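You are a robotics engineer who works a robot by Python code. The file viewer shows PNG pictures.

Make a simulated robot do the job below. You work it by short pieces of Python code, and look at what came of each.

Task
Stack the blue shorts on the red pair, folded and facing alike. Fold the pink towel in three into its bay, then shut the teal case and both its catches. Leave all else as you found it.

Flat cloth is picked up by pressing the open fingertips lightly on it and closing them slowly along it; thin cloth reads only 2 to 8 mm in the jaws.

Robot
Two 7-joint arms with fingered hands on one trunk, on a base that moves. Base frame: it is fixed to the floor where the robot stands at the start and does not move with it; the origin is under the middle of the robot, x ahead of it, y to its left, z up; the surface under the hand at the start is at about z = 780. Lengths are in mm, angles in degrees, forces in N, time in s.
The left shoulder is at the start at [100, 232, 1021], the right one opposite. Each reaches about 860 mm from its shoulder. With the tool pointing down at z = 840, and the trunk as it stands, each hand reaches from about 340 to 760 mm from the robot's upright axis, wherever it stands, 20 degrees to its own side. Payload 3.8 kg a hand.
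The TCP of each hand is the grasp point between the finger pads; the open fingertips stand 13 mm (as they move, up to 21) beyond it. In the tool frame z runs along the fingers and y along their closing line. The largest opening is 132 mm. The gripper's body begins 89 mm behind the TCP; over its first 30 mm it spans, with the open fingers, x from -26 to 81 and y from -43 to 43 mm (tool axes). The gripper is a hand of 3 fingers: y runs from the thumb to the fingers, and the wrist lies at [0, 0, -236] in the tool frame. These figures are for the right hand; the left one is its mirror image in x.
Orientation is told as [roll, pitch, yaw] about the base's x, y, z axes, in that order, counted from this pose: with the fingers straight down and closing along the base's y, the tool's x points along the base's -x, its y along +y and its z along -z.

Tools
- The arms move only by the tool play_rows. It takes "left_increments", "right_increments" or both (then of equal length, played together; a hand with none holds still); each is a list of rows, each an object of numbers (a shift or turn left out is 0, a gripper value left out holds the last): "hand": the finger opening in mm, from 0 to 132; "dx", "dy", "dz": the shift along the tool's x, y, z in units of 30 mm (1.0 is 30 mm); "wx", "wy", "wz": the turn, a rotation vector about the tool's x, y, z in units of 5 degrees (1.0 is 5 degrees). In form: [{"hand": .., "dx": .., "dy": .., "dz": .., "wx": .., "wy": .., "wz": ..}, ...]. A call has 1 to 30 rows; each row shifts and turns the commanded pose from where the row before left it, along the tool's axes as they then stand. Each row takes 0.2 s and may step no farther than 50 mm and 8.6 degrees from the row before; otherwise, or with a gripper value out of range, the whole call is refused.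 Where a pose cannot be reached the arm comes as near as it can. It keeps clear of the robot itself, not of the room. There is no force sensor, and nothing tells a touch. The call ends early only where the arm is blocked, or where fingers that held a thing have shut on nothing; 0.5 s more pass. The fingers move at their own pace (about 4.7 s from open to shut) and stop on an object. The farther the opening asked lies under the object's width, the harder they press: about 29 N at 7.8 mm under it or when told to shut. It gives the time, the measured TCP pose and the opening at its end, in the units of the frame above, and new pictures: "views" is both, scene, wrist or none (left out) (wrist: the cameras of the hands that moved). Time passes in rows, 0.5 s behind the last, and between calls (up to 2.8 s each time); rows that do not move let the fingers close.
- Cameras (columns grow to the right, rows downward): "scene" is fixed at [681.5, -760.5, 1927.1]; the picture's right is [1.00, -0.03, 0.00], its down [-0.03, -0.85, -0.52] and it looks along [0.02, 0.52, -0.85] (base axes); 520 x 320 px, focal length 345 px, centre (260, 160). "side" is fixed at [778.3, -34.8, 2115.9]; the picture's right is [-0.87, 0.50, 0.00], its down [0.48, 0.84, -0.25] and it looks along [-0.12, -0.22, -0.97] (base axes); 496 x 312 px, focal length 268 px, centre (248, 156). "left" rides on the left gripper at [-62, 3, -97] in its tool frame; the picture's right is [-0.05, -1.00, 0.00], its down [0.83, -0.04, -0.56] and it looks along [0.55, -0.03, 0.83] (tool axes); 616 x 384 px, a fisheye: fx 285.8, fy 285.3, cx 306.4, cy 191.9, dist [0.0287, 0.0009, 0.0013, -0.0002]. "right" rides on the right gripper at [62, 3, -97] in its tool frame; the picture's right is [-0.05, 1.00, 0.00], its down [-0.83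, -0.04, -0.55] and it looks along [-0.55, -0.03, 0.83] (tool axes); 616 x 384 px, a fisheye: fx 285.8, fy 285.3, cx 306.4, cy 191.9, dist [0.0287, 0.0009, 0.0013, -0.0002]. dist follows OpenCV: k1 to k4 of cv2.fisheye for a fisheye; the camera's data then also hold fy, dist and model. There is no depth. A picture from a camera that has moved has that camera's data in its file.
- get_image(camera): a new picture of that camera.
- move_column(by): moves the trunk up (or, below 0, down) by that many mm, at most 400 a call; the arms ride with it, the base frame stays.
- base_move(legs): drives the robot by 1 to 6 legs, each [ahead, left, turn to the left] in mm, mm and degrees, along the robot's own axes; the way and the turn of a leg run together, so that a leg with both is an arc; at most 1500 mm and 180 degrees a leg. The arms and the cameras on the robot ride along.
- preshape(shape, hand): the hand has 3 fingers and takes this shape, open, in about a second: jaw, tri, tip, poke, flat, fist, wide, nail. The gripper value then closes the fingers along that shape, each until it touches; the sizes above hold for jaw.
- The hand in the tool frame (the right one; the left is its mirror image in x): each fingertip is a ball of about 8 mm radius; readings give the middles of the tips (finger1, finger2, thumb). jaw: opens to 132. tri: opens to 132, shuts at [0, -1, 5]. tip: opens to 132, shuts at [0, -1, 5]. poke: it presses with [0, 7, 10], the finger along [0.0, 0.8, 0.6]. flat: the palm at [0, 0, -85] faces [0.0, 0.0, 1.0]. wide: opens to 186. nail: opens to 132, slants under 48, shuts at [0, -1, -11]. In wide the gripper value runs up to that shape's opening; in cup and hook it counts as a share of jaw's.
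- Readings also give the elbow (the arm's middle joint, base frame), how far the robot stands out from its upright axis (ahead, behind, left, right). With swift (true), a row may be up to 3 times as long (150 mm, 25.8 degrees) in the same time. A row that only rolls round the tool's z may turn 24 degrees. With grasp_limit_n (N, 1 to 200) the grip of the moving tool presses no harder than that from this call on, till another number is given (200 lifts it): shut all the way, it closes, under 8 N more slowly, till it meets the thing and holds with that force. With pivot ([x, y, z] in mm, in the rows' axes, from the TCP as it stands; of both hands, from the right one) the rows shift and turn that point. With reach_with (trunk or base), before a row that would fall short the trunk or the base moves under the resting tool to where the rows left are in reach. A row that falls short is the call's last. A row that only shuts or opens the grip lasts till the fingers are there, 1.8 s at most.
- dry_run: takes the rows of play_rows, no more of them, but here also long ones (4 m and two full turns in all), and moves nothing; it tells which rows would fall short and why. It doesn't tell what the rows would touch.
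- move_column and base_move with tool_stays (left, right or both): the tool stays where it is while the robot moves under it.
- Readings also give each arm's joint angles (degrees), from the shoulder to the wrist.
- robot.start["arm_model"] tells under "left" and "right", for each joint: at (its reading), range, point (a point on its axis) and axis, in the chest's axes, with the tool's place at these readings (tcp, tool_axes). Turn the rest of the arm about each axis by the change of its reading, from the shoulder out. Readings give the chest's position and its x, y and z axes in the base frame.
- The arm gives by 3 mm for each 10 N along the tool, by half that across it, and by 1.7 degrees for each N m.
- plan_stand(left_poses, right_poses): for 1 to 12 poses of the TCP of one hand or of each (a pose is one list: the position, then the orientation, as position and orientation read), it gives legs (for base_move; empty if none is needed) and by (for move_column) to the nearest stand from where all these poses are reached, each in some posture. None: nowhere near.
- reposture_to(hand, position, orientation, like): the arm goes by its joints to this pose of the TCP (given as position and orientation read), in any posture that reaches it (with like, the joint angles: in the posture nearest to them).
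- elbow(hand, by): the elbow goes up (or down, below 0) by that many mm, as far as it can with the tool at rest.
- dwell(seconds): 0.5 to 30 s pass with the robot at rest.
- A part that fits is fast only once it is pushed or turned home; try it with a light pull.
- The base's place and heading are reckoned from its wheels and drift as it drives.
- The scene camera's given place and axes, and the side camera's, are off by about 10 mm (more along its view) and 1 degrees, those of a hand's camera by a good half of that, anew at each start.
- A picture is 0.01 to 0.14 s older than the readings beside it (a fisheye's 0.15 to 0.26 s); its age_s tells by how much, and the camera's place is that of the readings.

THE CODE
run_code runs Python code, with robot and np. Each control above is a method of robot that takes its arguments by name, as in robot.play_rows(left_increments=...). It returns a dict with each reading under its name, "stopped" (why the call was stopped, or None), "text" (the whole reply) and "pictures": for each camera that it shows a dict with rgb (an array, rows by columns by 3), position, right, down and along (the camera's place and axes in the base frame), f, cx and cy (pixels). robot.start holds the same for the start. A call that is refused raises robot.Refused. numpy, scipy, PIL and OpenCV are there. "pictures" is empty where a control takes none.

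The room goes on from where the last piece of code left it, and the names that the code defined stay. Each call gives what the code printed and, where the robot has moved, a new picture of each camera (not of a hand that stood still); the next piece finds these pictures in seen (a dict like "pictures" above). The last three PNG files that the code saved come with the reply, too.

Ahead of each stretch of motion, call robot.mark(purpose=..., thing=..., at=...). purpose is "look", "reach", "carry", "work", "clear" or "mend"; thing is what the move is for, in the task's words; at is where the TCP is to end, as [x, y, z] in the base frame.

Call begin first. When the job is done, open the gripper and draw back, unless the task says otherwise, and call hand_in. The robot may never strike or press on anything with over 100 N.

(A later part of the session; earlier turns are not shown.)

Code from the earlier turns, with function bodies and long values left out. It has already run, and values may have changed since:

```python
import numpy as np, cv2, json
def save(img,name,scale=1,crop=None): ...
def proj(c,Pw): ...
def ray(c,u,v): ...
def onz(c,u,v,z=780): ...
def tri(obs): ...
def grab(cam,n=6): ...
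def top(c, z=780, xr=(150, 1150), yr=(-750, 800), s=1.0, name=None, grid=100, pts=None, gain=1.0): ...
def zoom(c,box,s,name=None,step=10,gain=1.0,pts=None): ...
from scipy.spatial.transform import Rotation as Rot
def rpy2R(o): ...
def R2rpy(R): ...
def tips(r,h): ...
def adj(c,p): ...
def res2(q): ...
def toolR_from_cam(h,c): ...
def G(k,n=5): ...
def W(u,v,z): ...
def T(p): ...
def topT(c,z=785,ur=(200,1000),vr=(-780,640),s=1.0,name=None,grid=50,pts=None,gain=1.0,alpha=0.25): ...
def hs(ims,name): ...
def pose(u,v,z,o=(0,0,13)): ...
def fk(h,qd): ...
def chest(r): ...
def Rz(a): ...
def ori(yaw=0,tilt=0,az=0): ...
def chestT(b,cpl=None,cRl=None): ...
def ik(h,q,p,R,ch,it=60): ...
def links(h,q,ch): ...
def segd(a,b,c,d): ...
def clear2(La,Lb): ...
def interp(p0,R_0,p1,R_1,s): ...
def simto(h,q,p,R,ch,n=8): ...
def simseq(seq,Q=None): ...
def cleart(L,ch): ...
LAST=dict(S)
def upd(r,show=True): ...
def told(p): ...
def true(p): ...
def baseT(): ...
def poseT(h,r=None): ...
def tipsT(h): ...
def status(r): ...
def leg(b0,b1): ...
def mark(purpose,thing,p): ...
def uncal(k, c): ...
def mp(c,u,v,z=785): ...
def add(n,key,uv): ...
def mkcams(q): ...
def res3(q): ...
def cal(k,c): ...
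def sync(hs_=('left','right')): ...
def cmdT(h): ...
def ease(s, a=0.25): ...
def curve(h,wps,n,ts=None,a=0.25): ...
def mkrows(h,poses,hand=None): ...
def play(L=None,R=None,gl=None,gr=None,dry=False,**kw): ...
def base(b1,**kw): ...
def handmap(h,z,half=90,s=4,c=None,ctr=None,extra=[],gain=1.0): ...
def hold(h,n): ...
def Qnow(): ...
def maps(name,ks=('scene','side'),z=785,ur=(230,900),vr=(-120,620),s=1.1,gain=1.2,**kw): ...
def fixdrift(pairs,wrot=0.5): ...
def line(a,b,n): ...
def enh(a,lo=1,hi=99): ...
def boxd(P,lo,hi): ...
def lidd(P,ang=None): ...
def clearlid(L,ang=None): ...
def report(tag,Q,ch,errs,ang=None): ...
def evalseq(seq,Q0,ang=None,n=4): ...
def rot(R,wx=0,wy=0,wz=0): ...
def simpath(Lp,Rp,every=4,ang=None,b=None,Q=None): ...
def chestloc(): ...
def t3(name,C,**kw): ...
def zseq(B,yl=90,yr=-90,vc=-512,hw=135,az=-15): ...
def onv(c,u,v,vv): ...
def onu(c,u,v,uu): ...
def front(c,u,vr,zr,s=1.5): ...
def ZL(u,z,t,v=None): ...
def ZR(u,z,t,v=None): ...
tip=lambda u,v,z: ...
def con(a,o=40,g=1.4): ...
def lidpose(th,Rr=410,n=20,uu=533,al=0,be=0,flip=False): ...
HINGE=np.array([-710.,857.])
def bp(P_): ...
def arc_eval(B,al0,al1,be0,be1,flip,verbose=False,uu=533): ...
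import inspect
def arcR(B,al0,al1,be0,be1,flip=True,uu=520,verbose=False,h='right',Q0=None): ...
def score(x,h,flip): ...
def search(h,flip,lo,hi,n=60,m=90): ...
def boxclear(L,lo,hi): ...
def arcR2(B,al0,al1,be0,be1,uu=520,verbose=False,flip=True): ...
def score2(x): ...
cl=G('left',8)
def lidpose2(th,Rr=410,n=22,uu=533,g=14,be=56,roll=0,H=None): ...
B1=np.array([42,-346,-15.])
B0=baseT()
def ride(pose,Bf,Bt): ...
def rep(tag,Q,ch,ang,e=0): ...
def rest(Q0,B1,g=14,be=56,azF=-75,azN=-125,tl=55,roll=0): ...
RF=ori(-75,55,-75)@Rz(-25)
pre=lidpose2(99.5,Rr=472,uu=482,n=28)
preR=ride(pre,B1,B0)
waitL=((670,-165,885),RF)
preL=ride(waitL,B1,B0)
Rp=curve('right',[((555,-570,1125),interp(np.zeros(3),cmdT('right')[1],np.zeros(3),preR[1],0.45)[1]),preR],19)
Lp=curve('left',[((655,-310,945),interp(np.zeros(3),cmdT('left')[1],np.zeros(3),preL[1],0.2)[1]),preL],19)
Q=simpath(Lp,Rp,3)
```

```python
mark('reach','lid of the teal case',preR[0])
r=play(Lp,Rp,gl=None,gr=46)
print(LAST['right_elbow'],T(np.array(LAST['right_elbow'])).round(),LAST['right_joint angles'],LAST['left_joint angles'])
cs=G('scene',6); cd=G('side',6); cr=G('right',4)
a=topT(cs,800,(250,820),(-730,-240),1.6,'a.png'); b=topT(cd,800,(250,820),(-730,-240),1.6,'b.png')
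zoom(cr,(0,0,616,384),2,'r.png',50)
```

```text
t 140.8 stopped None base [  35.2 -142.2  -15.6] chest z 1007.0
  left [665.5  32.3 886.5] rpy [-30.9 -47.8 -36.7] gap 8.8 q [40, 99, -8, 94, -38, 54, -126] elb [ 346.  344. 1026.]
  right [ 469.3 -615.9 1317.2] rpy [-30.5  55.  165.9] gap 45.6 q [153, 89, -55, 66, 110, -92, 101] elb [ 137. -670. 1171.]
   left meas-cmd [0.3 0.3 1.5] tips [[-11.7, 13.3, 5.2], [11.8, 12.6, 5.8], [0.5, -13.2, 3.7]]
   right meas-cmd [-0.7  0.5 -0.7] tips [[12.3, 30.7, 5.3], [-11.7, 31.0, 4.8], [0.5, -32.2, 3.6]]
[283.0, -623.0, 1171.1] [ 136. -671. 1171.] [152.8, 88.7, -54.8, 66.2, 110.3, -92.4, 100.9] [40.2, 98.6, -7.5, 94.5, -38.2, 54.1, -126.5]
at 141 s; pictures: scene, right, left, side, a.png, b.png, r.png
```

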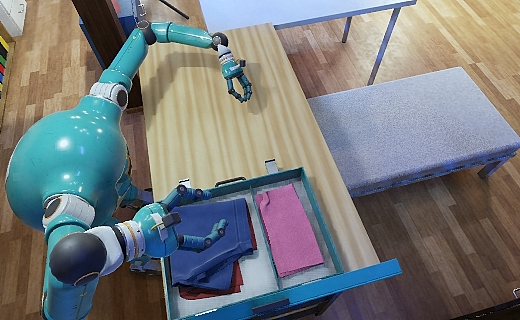

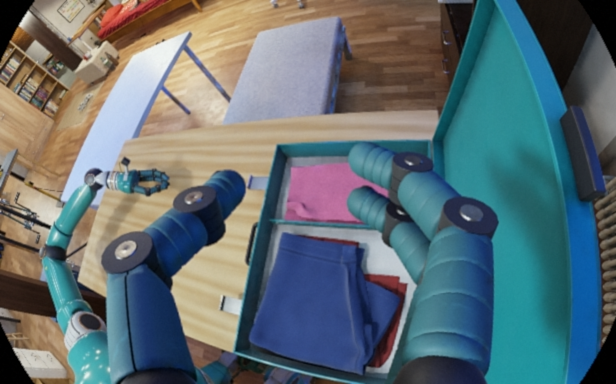

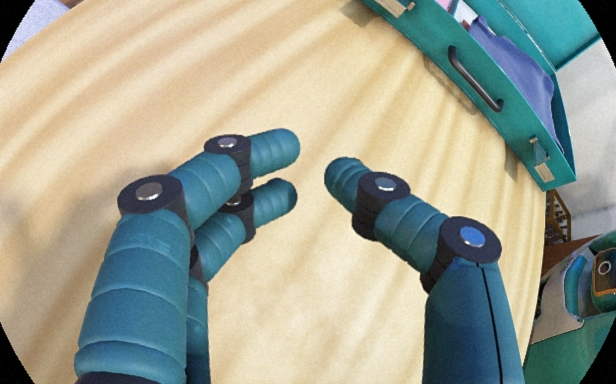

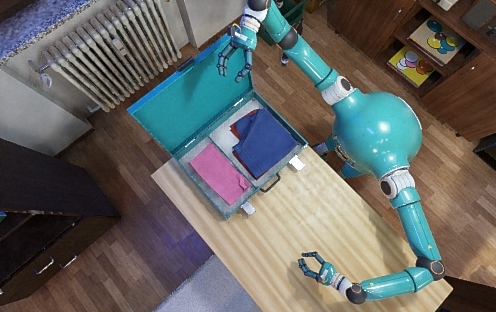

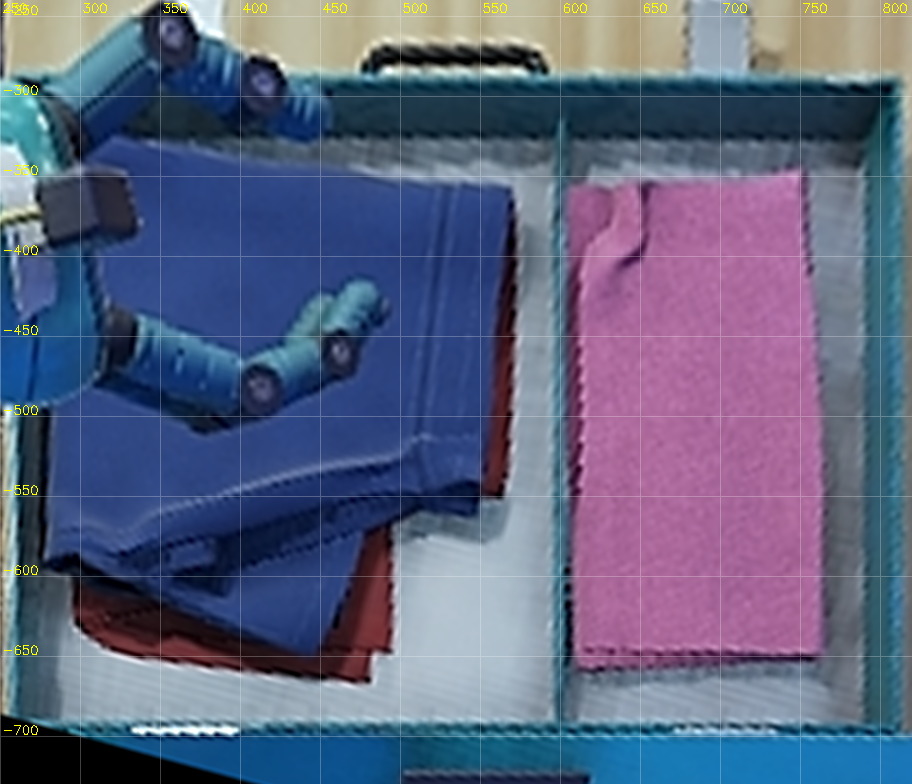

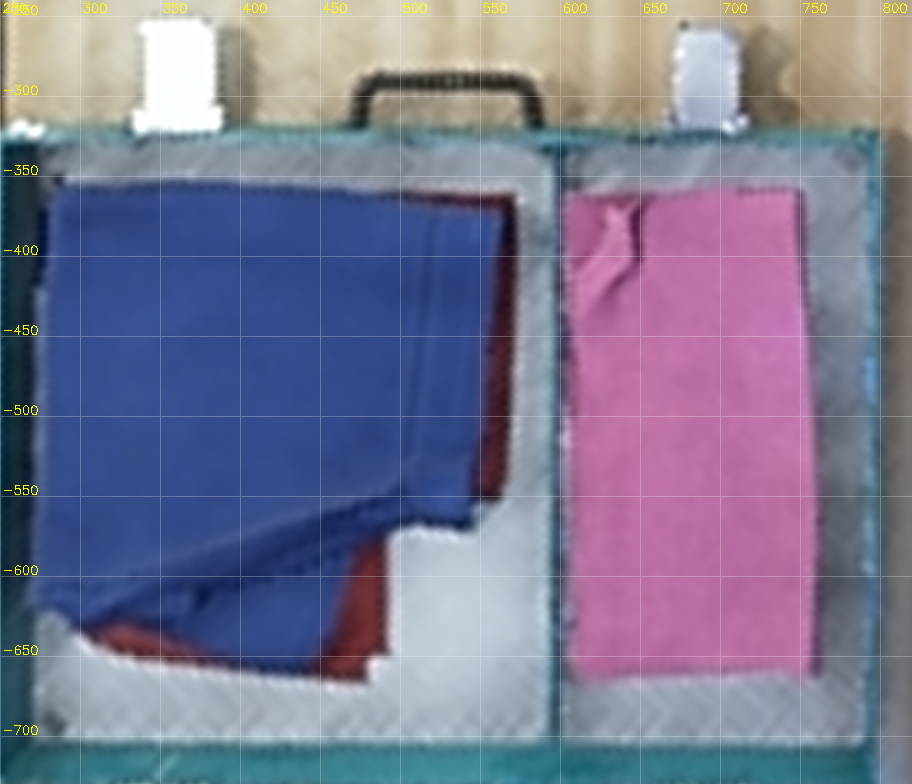

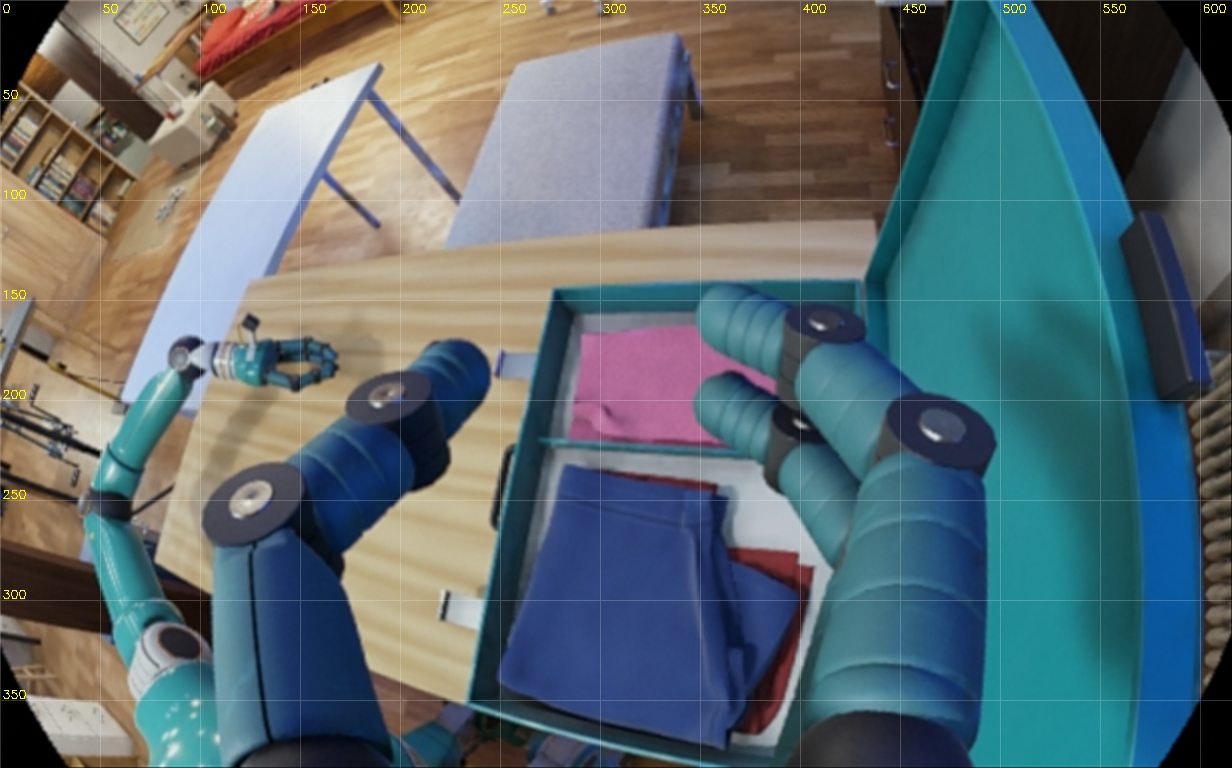

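```python
cs=G('scene',12); cd=G('side',12); cr=G('right',10)
ims=[topT(c,803,(590,700),(-460,-335),4,'x.png') for c in (cs,cd,cr)]
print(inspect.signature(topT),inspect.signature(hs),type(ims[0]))
hs(ims,'a.png')
zoom(cr,(280,185,335,230),16,'r.png',5)
zoom(cs,(250,185,280,215),24,'s.png',5)
```

```text
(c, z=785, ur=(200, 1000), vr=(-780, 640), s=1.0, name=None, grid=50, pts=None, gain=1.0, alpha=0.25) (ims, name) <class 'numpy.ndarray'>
at 141 s; pictures: a.png, r.png, s.png
```

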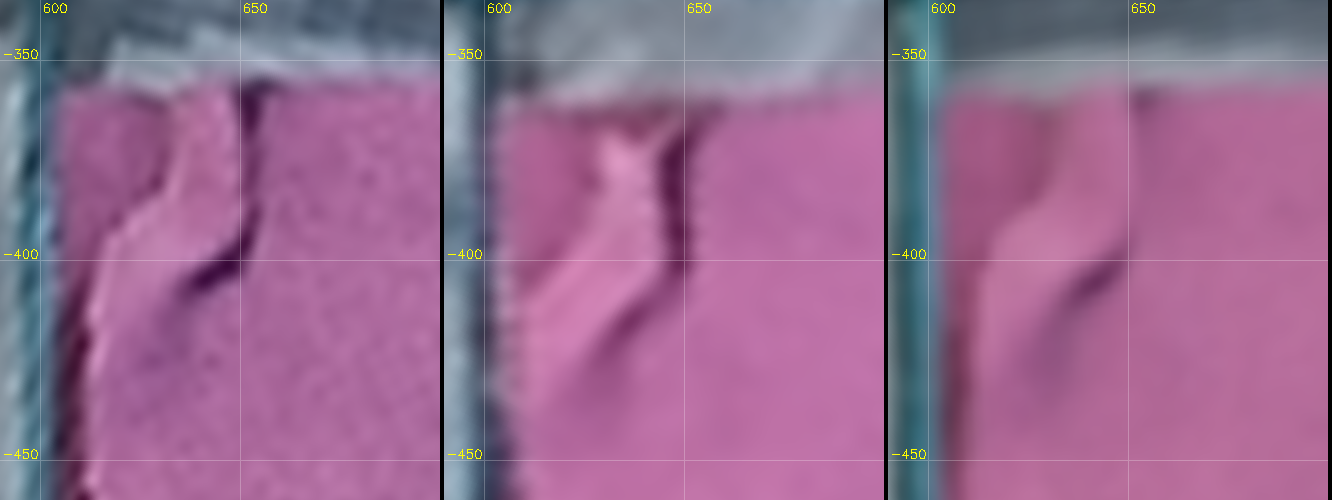

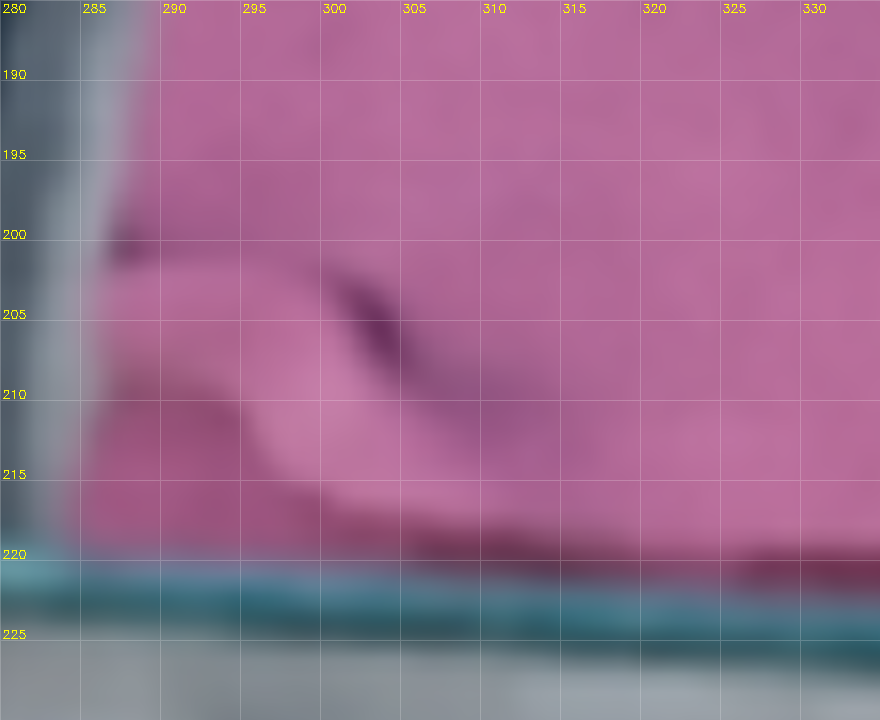

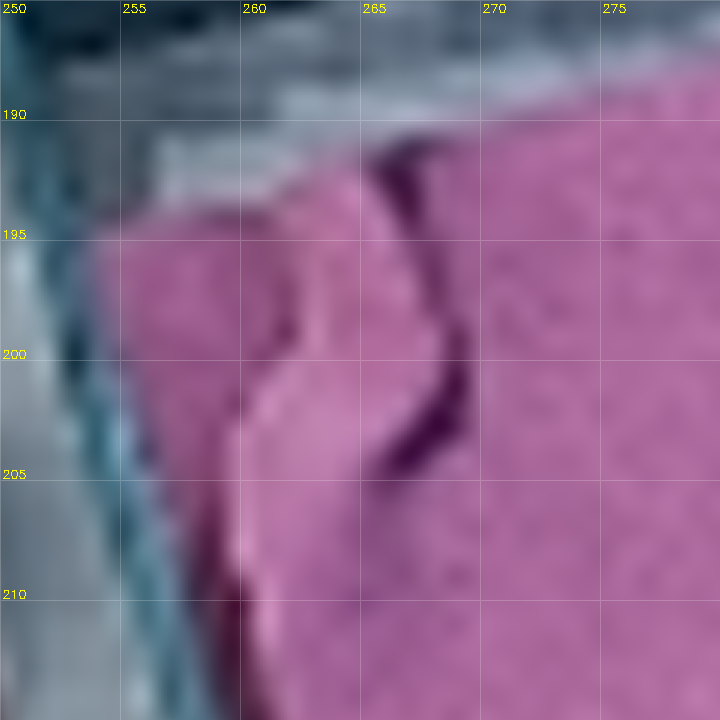

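```python
cl=G('left',6)
ims=[topT(c,z,(-450,450),(-1000,200),0.7,'x.png',grid=100,gain=1.8) for c,z in ((cs,150),(cd,150))]
hs(ims,'a.png')
zoom(cl,(490,130,616,384),4,'l.png',20,1.6)
zoom(cs,(60,150,400,320),3,'s.png',20,1.8)
```

```text
at 141 s; pictures: a.png, l.png, s.png
```

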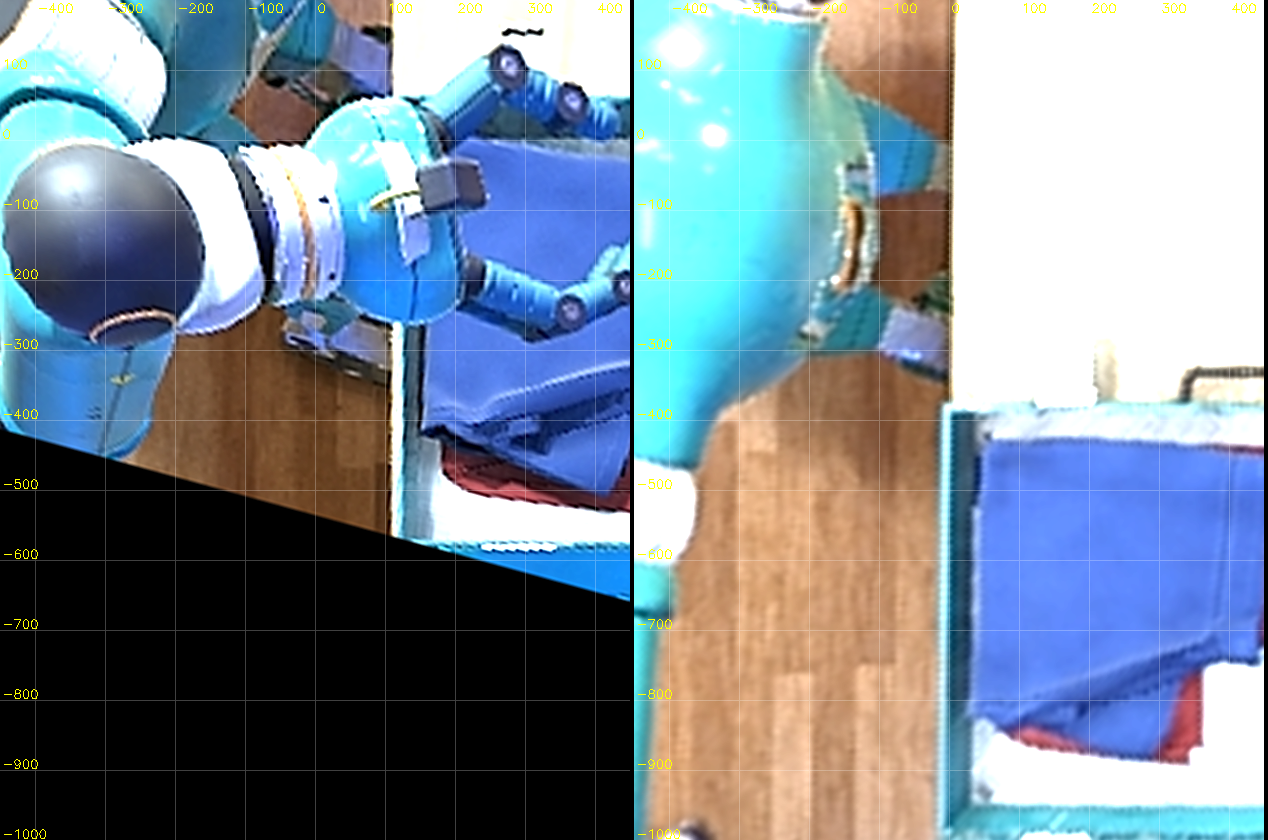

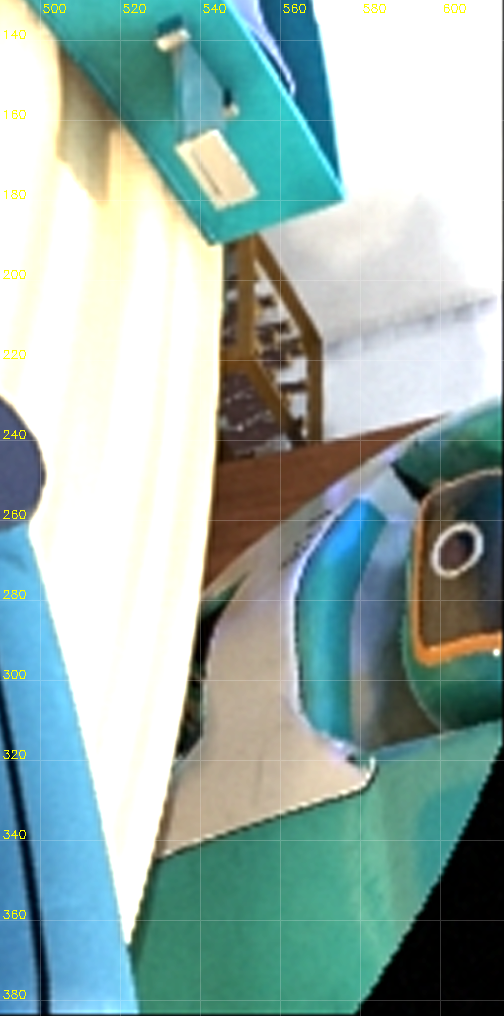

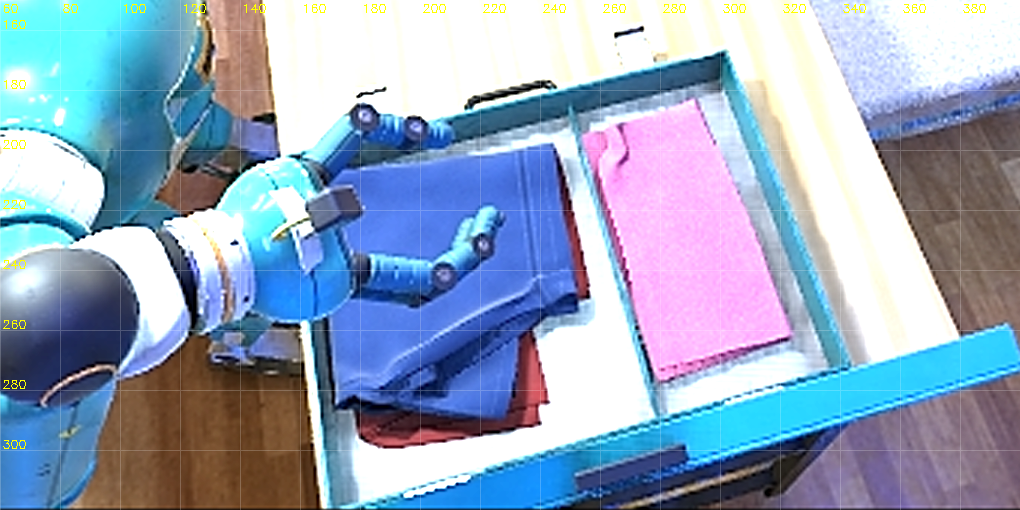

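```python
B1=np.array([38,-346,-15.4])
Q=Qnow()
for s in np.linspace(0.3,0.8,4): rep('base',Q,chestT(B0+(B1-B0)*s,*chestloc()),100)
crA=cr; clA=cl
mark('reach','lid of the teal case',ride(cmdT('right'),baseT(),B1)[0])
r=base(tuple(B1))
cs=G('scene',6); cd=G('side',6); cr=G('right',6); cl=G('left',6)
zoom(cr,(0,0,616,384),2,'r.png',50); zoom(cl,(0,0,616,384),2,'l.png',50)
```

```text
base     err 0 arms 364 torso 355 lid 681/39 [40, 99, -8, 94, -38, 54, -126] [153, 89, -55, 66, 110, -92, 101] eL [ 346.  284. 1026.] eR [ 139. -731. 1171.]
base     err 0 arms 364 torso 355 lid 648/29 [40, 99, -8, 94, -38, 54, -126] [153, 89, -55, 66, 110, -92, 101] eL [ 346.  250. 1026.] eR [ 140. -764. 1171.]
base     err 0 arms 364 torso 355 lid 615/30 [40, 99, -8, 94, -38, 54, -126] [153, 89, -55, 66, 110, -92, 101] eL [ 346.  216. 1026.] eR [ 140. -798. 1171.]
base     err 0 arms 364 torso 355 lid 581/37 [40, 99, -8, 94, -38, 54, -126] [153, 89, -55, 66, 110, -92, 101] eL [ 346.  182. 1026.] eR [ 141. -832. 1171.]
t 143.5 stopped None base [  31.5 -347.1  -15.3] chest z 1006.9
  left [ 667.4 -173.9  886.2] rpy [-30.9 -47.8 -36.6] gap 8.8 q [40, 98, -8, 94, -38, 54, -126] elb [ 348.  138. 1026.]
  right [ 472.1 -822.4 1317.1] rpy [-31.1  55.  165.5] gap 45.6 q [153, 89, -55, 66, 110, -92, 101] elb [ 140. -876. 1170.]
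at 143 s; pictures: scene, right, left, side, r.png, l.png
```

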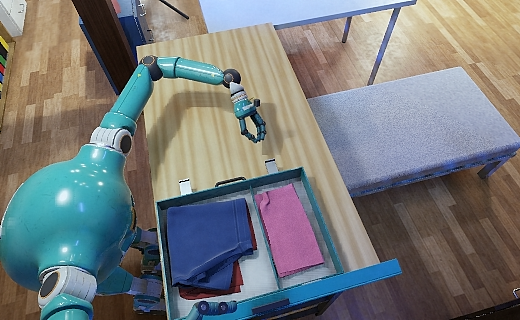

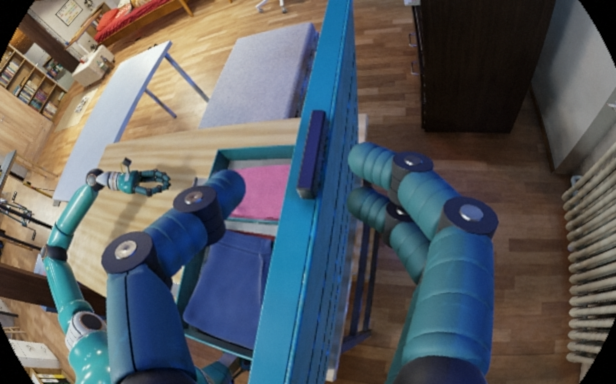

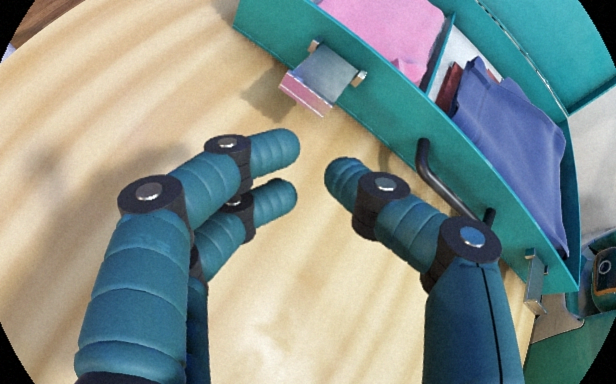

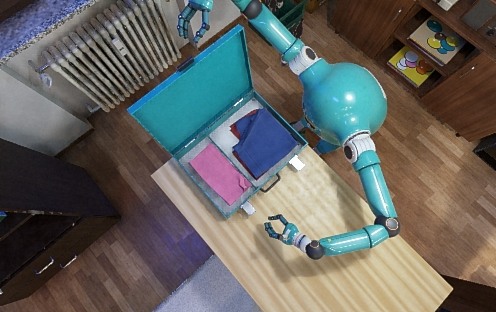

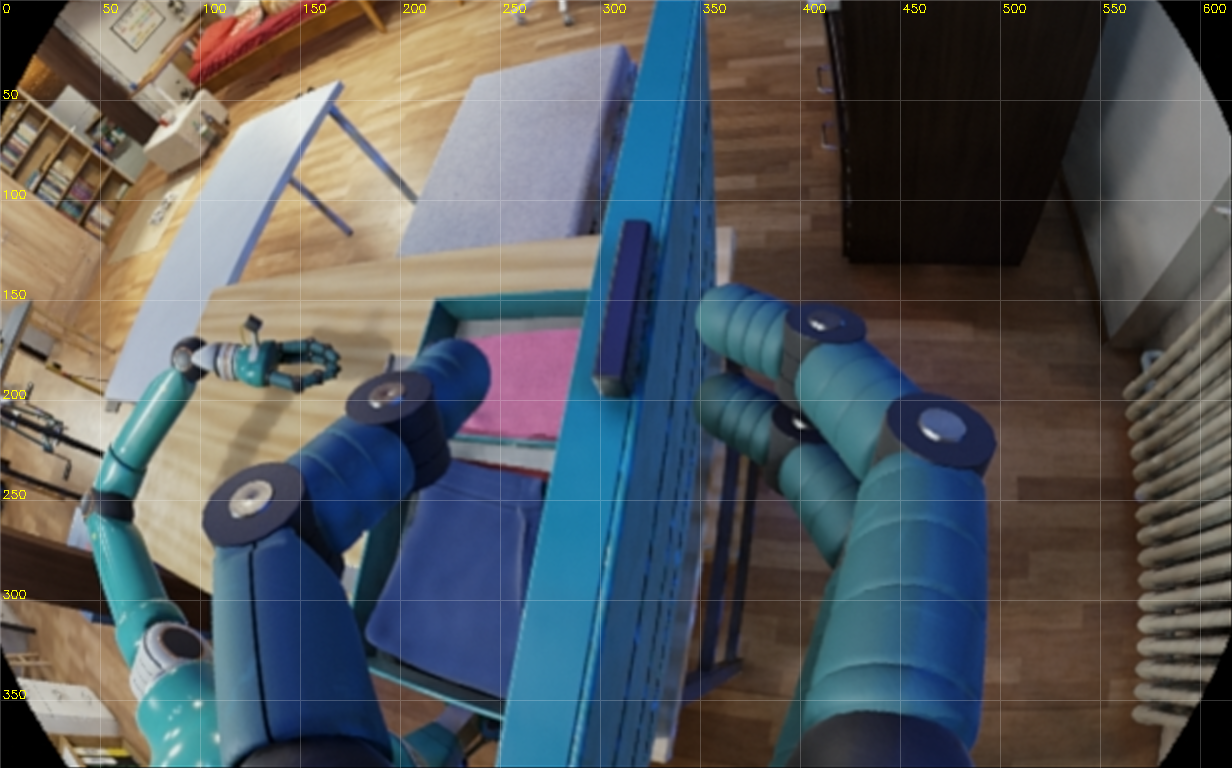

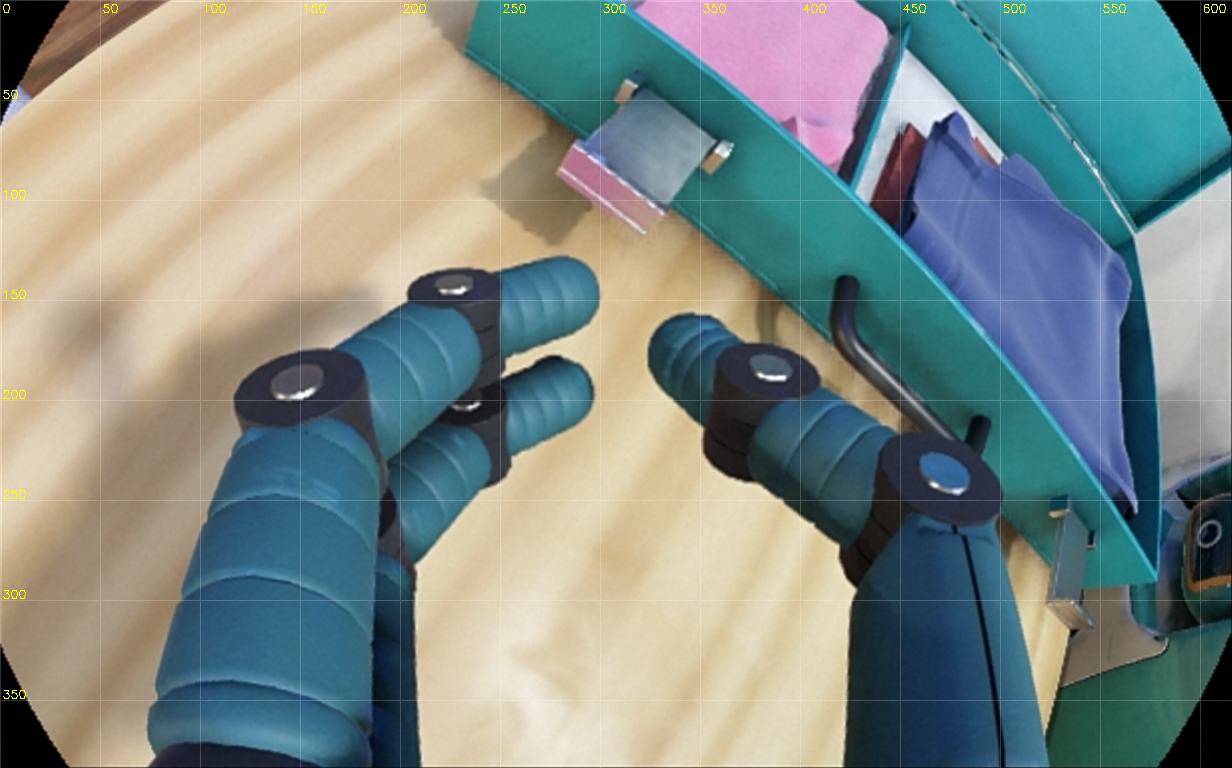

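```python
zoom(crA,(550,95,616,210),8,'a.png',5,1.6); zoom(cr,(285,100,345,210),9,'b.png',5,1.6); zoom(cl,(265,25,385,125),9,'c.png',5)
```

```text
at 143 s; pictures: a.png, b.png, c.png
```

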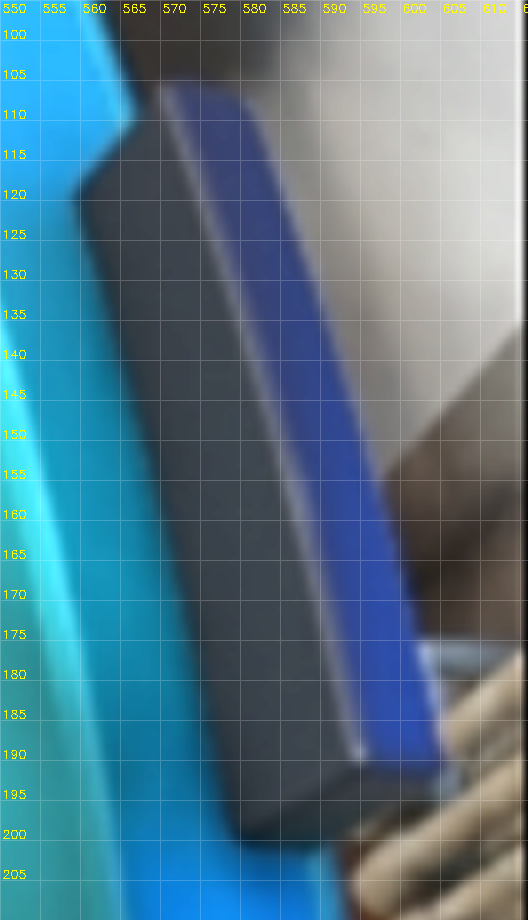

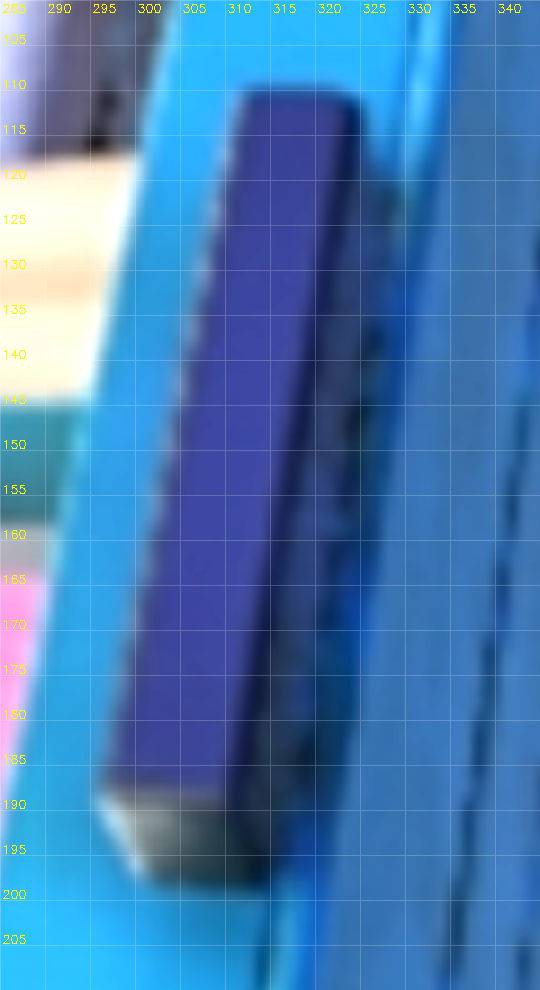

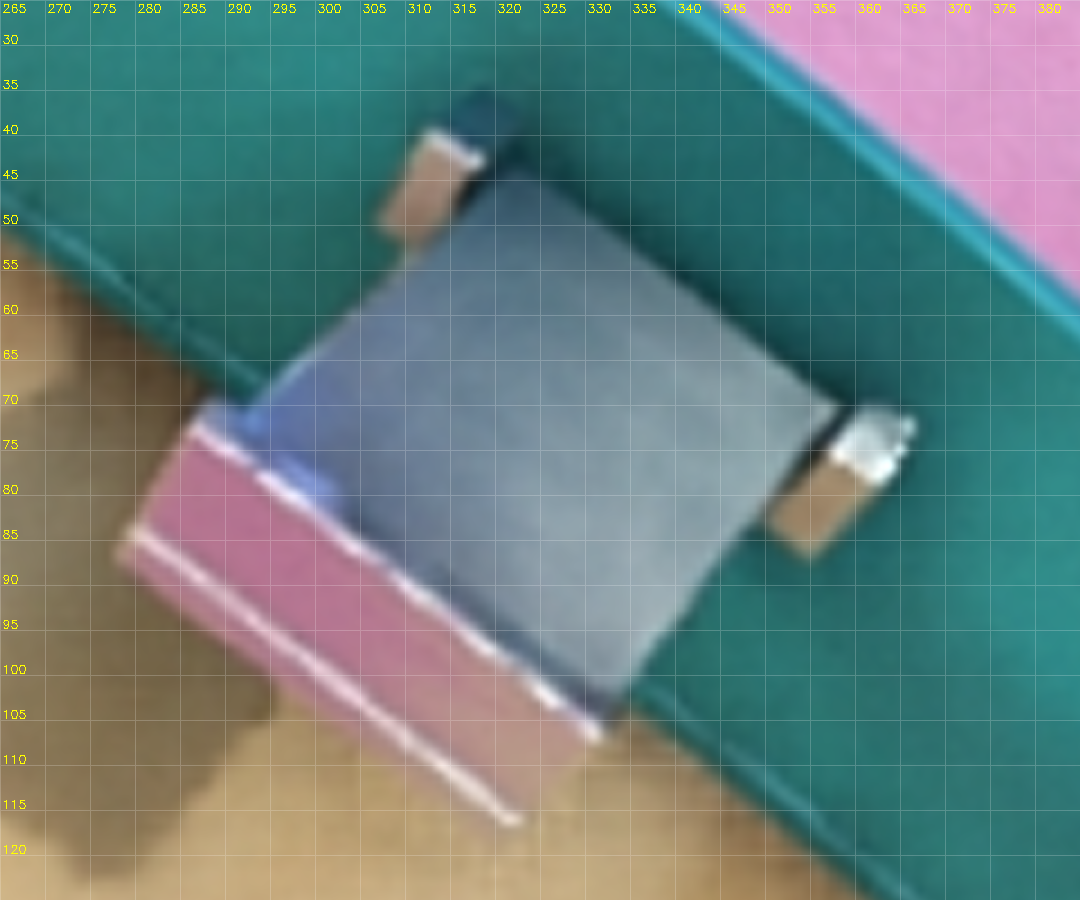

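```python
C=dict(a=crA,b=cr,l=cl,la=clA,s=cs,d=cd)
P={}
P['far in top']=t3('far in top',C,a=(570,105.3),b=(311.3,110))
P['far out top']=t3('far out top',C,a=(581.5,107),b=(324,110.3))
P['near in top']=t3('near in top',C,a=(594.7,189.3),b=(296.3,188.7))
P['near out top']=t3('near out top',C,a=(606,191),b=(311,188.7))
P['near in root']=t3('near in root',C,a=(579.5,200.5),b=(300.7,198))
def lidc(p,th=99.5,H=HINGE):
    a=np.radians(th); d=np.asarray(p)[1:]-H; return np.array([p[0],d[0]*np.cos(a)+d[1]*np.sin(a),-d[0]*np.sin(a)+d[1]*np.cos(a)])
for k,p in P.items(): print(k,p.round(1),lidc(p).round(1))
# case corners in the present pictures
print('r: far front rim',T(onz(cr,217.5,150,853)).round(1),' near front rim',T(onz(cr,175,304,853)).round(1))
print('rA: far front rim',T(onz(crA,276.5,145,853)).round(1),' near front rim',T(onz(crA,235,351.5,853)).round(1))
print('l: near front rim',T(onz(cl,578,290,853)).round(1),'far front bottom',T(onz(cl,233,26,781.4)).round(1))
```

```text
far in top [ 570. -795. 1253.] [[0.0, 0.0], [-0.0, -0.0]]
far out top [ 569. -806. 1253.] [[0.0, 0.4], [-0.0, -0.4]]
near in top [ 501. -796. 1254.] [[0.0, 0.6], [-0.0, -0.6]]
near out top [ 501. -806. 1253.] [[0.0, -0.2], [-0.0, 0.1]]
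near in root [ 500. -793. 1237.] [[0.0, -0.0], [-0.0, -0.0]]
far in top [ 570.  -795.4 1253.5] [570.  405.1  18.7]
far out top [ 569.1 -806.1 1253.2] [569.1 406.7  29.4]
near in top [ 501.2 -795.6 1254.3] [501.2 406.   18.8]
near out top [ 501.2 -806.2 1253.4] [501.2 406.9  29.5]
near in root [ 500.4 -792.5 1237.3] [500.4 388.7  18.6]
r: far front rim [ 791.  -323.1  853. ]  near front rim [ 336.5 -314.8  853. ]
rA: far front rim [ 789.9 -320.7  853. ]  near front rim [ 270.2 -321.8  853. ]
l: near front rim [ 264.7 -315.3  853. ] far front bottom [ 799.3 -319.2  781.4]
at 143 s; pictures: none, as the robot has not moved
```

```python
HINGE=np.array([-712.,853.]); TH0=99.5
for k,p in P.items(): print(k,lidc(p,TH0,HINGE).round(1))
gp=lidpose2(TH0,Rr=403.5,n=21.8,uu=531)
mid=lidpose2(TH0,Rr=428,n=23,uu=514)
Rp=curve('right',[mid,gp],7)
simpath(None,Rp,7,TH0)
mark('reach','tab of the case lid',gp[0])
r=play(None,Rp,gr=30)
cr2=G('right',6); zoom(cr2,(200,60,440,300),4,'r.png',10,1.4)
```

```text
far in top [570.  408.7  16.1]
far out top [569.1 410.3  26.7]
near in top [501.2 409.6  16.2]
near out top [501.2 410.5  26.8]
near in root [500.4 392.3  16. ]
6 err 0 arms 365 torso 355 lid 519/-18 [40, 98, -8, 94, -38, 54, -126] [140, 91, -57, 78, 113, -77, 103] eL [ 348.  138. 1026.] eR [ 142. -890. 1141.]
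t 145.3 stopped None base [  31.5 -347.3  -15.3] chest z 1006.9
  left [ 667.4 -173.9  886.2] rpy [-30.9 -47.8 -36.6] gap 8.8 q [40, 98, -8, 94, -38, 54, -126] elb [ 348.  138. 1026.]
  right [ 531.  -800.2 1247.5] rpy [-31.1  54.9 165.9] gap 28.4 q [139, 91, -55, 78, 113, -78, 103] elb [ 143. -890. 1140.]
   right meas-cmd [-0.  -0.1  0.1] tips [[11.6, 23.2, 5.6], [-12.7, 22.9, 5.7], [-0.2, -24.1, 3.3]]
at 145 s; pictures: scene, right, side, r.png
```

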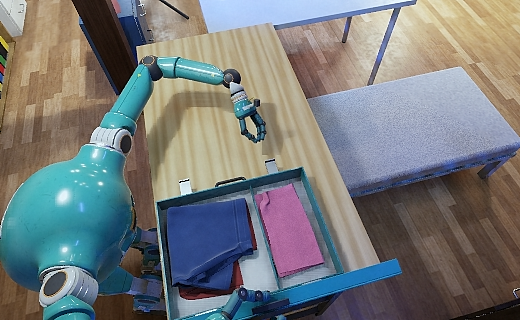

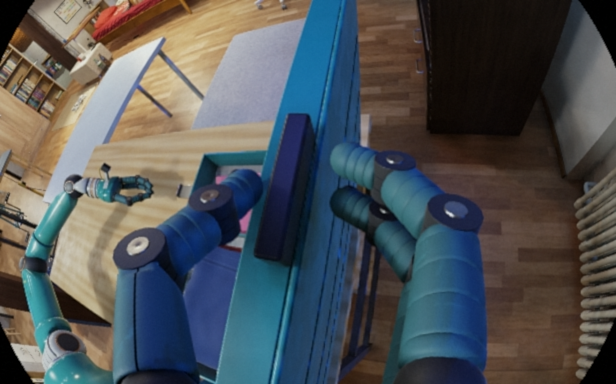

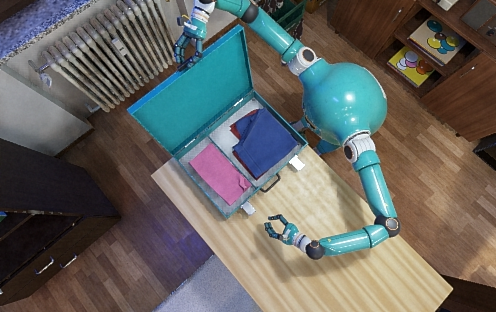

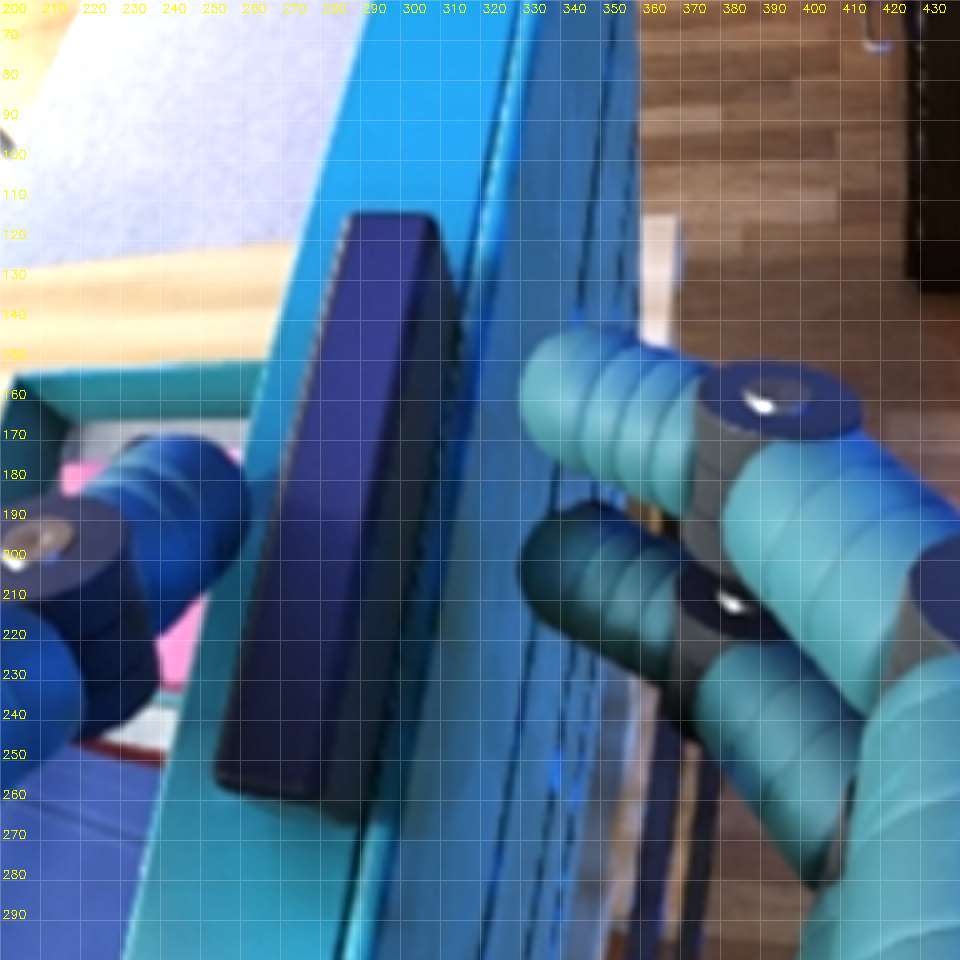

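```python
C['c']=cr2
obs={'far in top':dict(a=(570,105.3),b=(311.3,110),c=(286.3,113.3)),'far out top':dict(a=(581.5,107),b=(324,110.3),c=(308,113.5)),
'near in top':dict(a=(594.7,189.3),b=(296.3,188.7),c=(253,257.5)),'near out top':dict(a=(606,191),b=(311,188.7),c=(279.5,261))}
for k,o in obs.items():
    p=t3(k,C,**o); p2=T(tri([(C['b'],*o['b']),(C['c'],*o['c'])])[0]); print('   lid',lidc(p,TH0,HINGE).round(1),' b,c only',lidc(p2,TH0,HINGE).round(1))
tp=tipsT('right'); print([lidc(p,TH0,HINGE).round(1) for p in tp]); print([np.round(proj(cr2,W(*p)),1) for p in tp])
```

```text
far in top [ 569. -795. 1254.] [[0.2, -0.3], [-1.2, -0.2], [1.9, 0.6]]
   lid [569.4 409.7  15.4]  b,c only [558.2 424.4  20.5]
far out top [ 569. -806. 1254.] [[0.1, 0.2], [-0.9, -0.5], [1.5, 0.4]]
   lid [568.7 410.9  26.2]  b,c only [556.9 426.1  30.3]
near in top [ 501. -795. 1255.] [[0.3, 0.7], [-1.4, -0.5], [2.2, -0.3]]
   lid [500.7 410.5  15.5]  b,c only [499.9 412.8  16.4]
near out top [ 501. -806. 1254.] [[0.2, -0.2], [-0.9, 0.2], [1.5, -0.1]]
   lid [500.9 411.   26.4]  b,c only [500.5 413.1  26.9]
[array([546.6, 407. ,  43. ]), array([533.1, 386.8,  42.6]), array([528.7, 405. ,  -2.3])]
[array([340.8, 161.7]), array([339.4, 206.5]), array([236.6, 192.5])]
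at 145 s; pictures: none, as the robot has not moved
```

```python
GP=dict(Rr=403.5,n=21.8,uu=531)
mark('work','lid of the teal case',lidpose2(50,**GP)[0])
r=play(None,hold('right',1),gr=0,grasp_limit_n=14)
g=LAST['right_finger_gap']; print('gap',g)
if 5<g<20:
    ths=TH0+(50-TH0)*ease(np.arange(1,14)/13,0.3)
    Rp=[lidpose2(t,**GP) for t in ths]
    r=play(None,Rp)
cr3=G('right',6); zoom(cr3,(200,60,440,300),4,'r.png',10,1.4)
```

```text
t 147.7 stopped None base [  31.6 -347.3  -15.3] chest z 1006.9
  left [ 667.7 -173.9  885.9] rpy [-31.  -47.8 -36.6] gap 8.8 q [40, 98, -8, 94, -38, 54, -126] elb [ 348.  138. 1026.]
  right [ 531.3 -800.5 1247. ] rpy [-30.9  54.9 165.9] gap 11.8 q [139, 91, -55, 78, 113, -78, 103] elb [ 143. -890. 1140.]
   right meas-cmd [ 0.3 -0.4 -0.4] tips [[11.8, 7.3, 5.5], [-11.8, 12.1, 5.6], [-0.3, -17.3, 3.4]]
gap 11.8
t 150.7 stopped None base [  31.5 -347.3  -15.3] chest z 1008.2
  left [ 667.7 -173.2  886. ] rpy [-31.  -47.8 -36.6] gap 8.8 q [40, 98, -8, 94, -38, 54, -126] elb [ 348.  138. 1026.]
  right [ 530.8 -467.2 1178.7] rpy [  42.8   39.7 -135.8] gap 11.8 q [159, 48, -69, 104, 77, -100, 134] elb [ 285. -714. 1234.]
   right meas-cmd [-0.2  2.1  2.6] tips [[11.8, 7.3, 5.5], [-11.8, 12.1, 5.6], [-0.3, -17.3, 3.4]]
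at 151 s; pictures: scene, right, side, r.png
```

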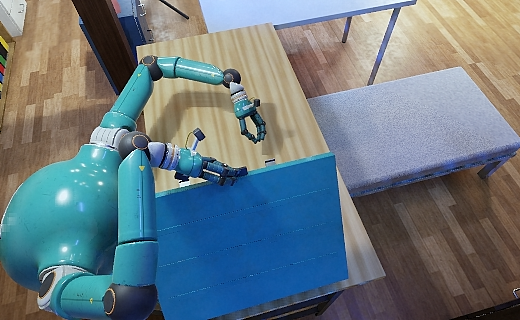

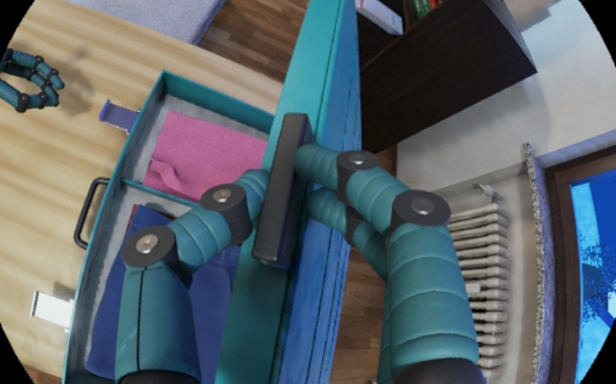

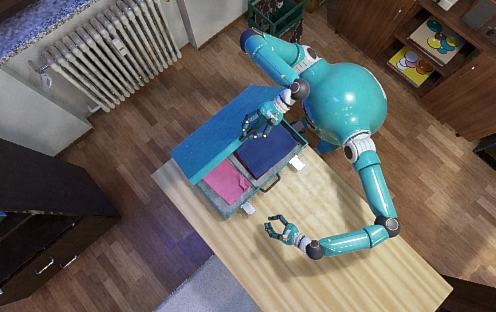

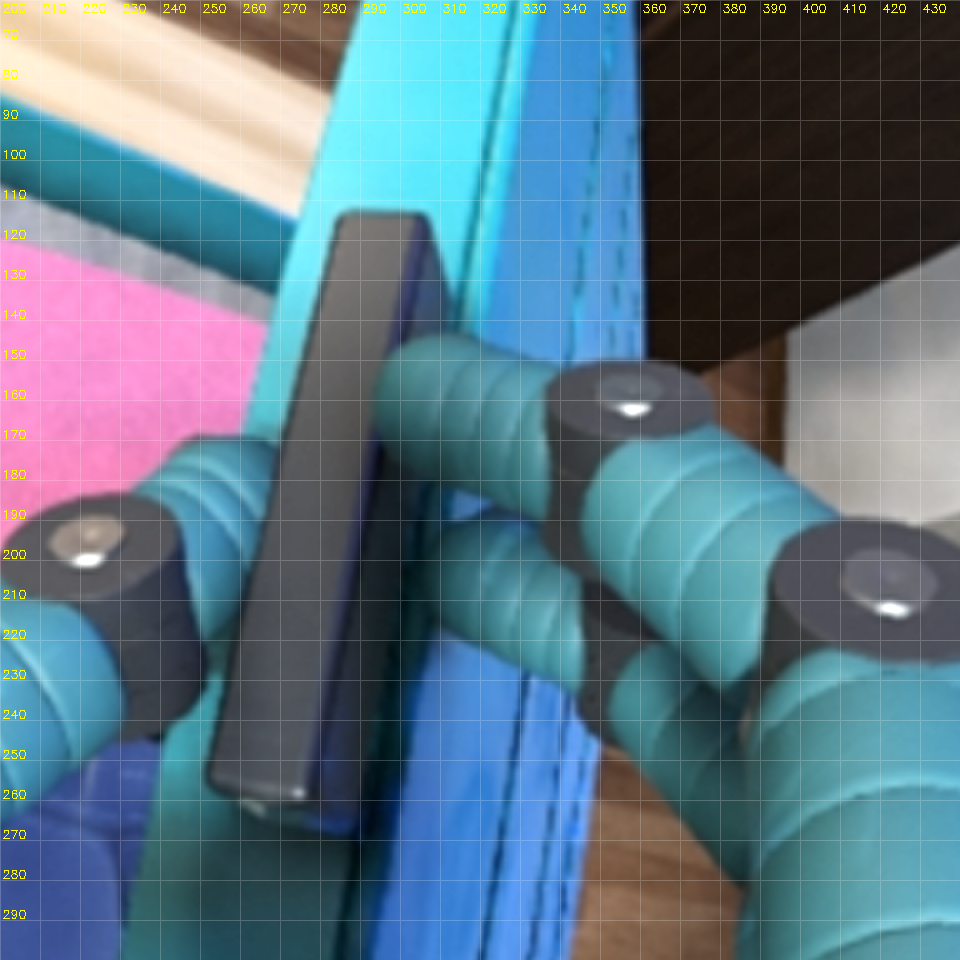

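```python
s=ease(np.arange(1,16)/15,0.35); ths=50+(0.9-50)*s
Rp=[lidpose2(t,Rr=403.5+np.interp(t,[0,35,46,50],[3,4,3.5,2.5]),n=21.8,uu=531) for t in ths]
simpath(None,Rp,5,0)
mark('work','lid of the teal case',Rp[-1][0])
r=play(None,Rp)
cr4=G('right',6); cl=G('left',6); zoom(cr4,(0,0,616,384),2,'r.png',50,1.2); zoom(cl,(200,0,616,340),3,'l.png',20)
```

```text
4 err 0 arms 256 torso 272 lid 121/186 [40, 98, -8, 94, -38, 54, -126] [161, 34, -76, 102, 73, -104, 138] eL [ 348.  139. 1026.] eR [ 312. -636. 1234.]
9 err 0 arms 78 torso 168 lid 121/57 [40, 98, -8, 94, -38, 54, -126] [158, 4, -95, 92, 68, -109, 140] eL [ 348.  139. 1026.] eR [ 335. -483. 1168.]
14 err 0 arms 66 torso 133 lid 121/-15 [40, 98, -8, 94, -38, 54, -126] [153, -9, -105, 82, 65, -109, 139] eL [ 348.  139. 1026.] eR [ 332. -428. 1106.]
t 154.0 stopped None base [  31.5 -347.3  -15.3] chest z 1007.0
  left [ 667.7 -173.3  886.1] rpy [-31.  -47.8 -36.6] gap 8.8 q [40, 98, -8, 94, -38, 54, -126] elb [ 348.  138. 1026.]
  right [ 530.6 -303.6  880.4] rpy [  75.6    0.7 -123.7] gap 12.3 q [152, -9, -104, 82, 64, -110, 138] elb [ 335. -430. 1100.]
   right meas-cmd [-0.4  2.3 -0.8] tips [[11.8, 7.7, 5.0], [-12.0, 11.7, 4.6], [-0.1, -18.0, 4.2]]
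at 154 s; pictures: scene, right, side, r.png, l.png
```

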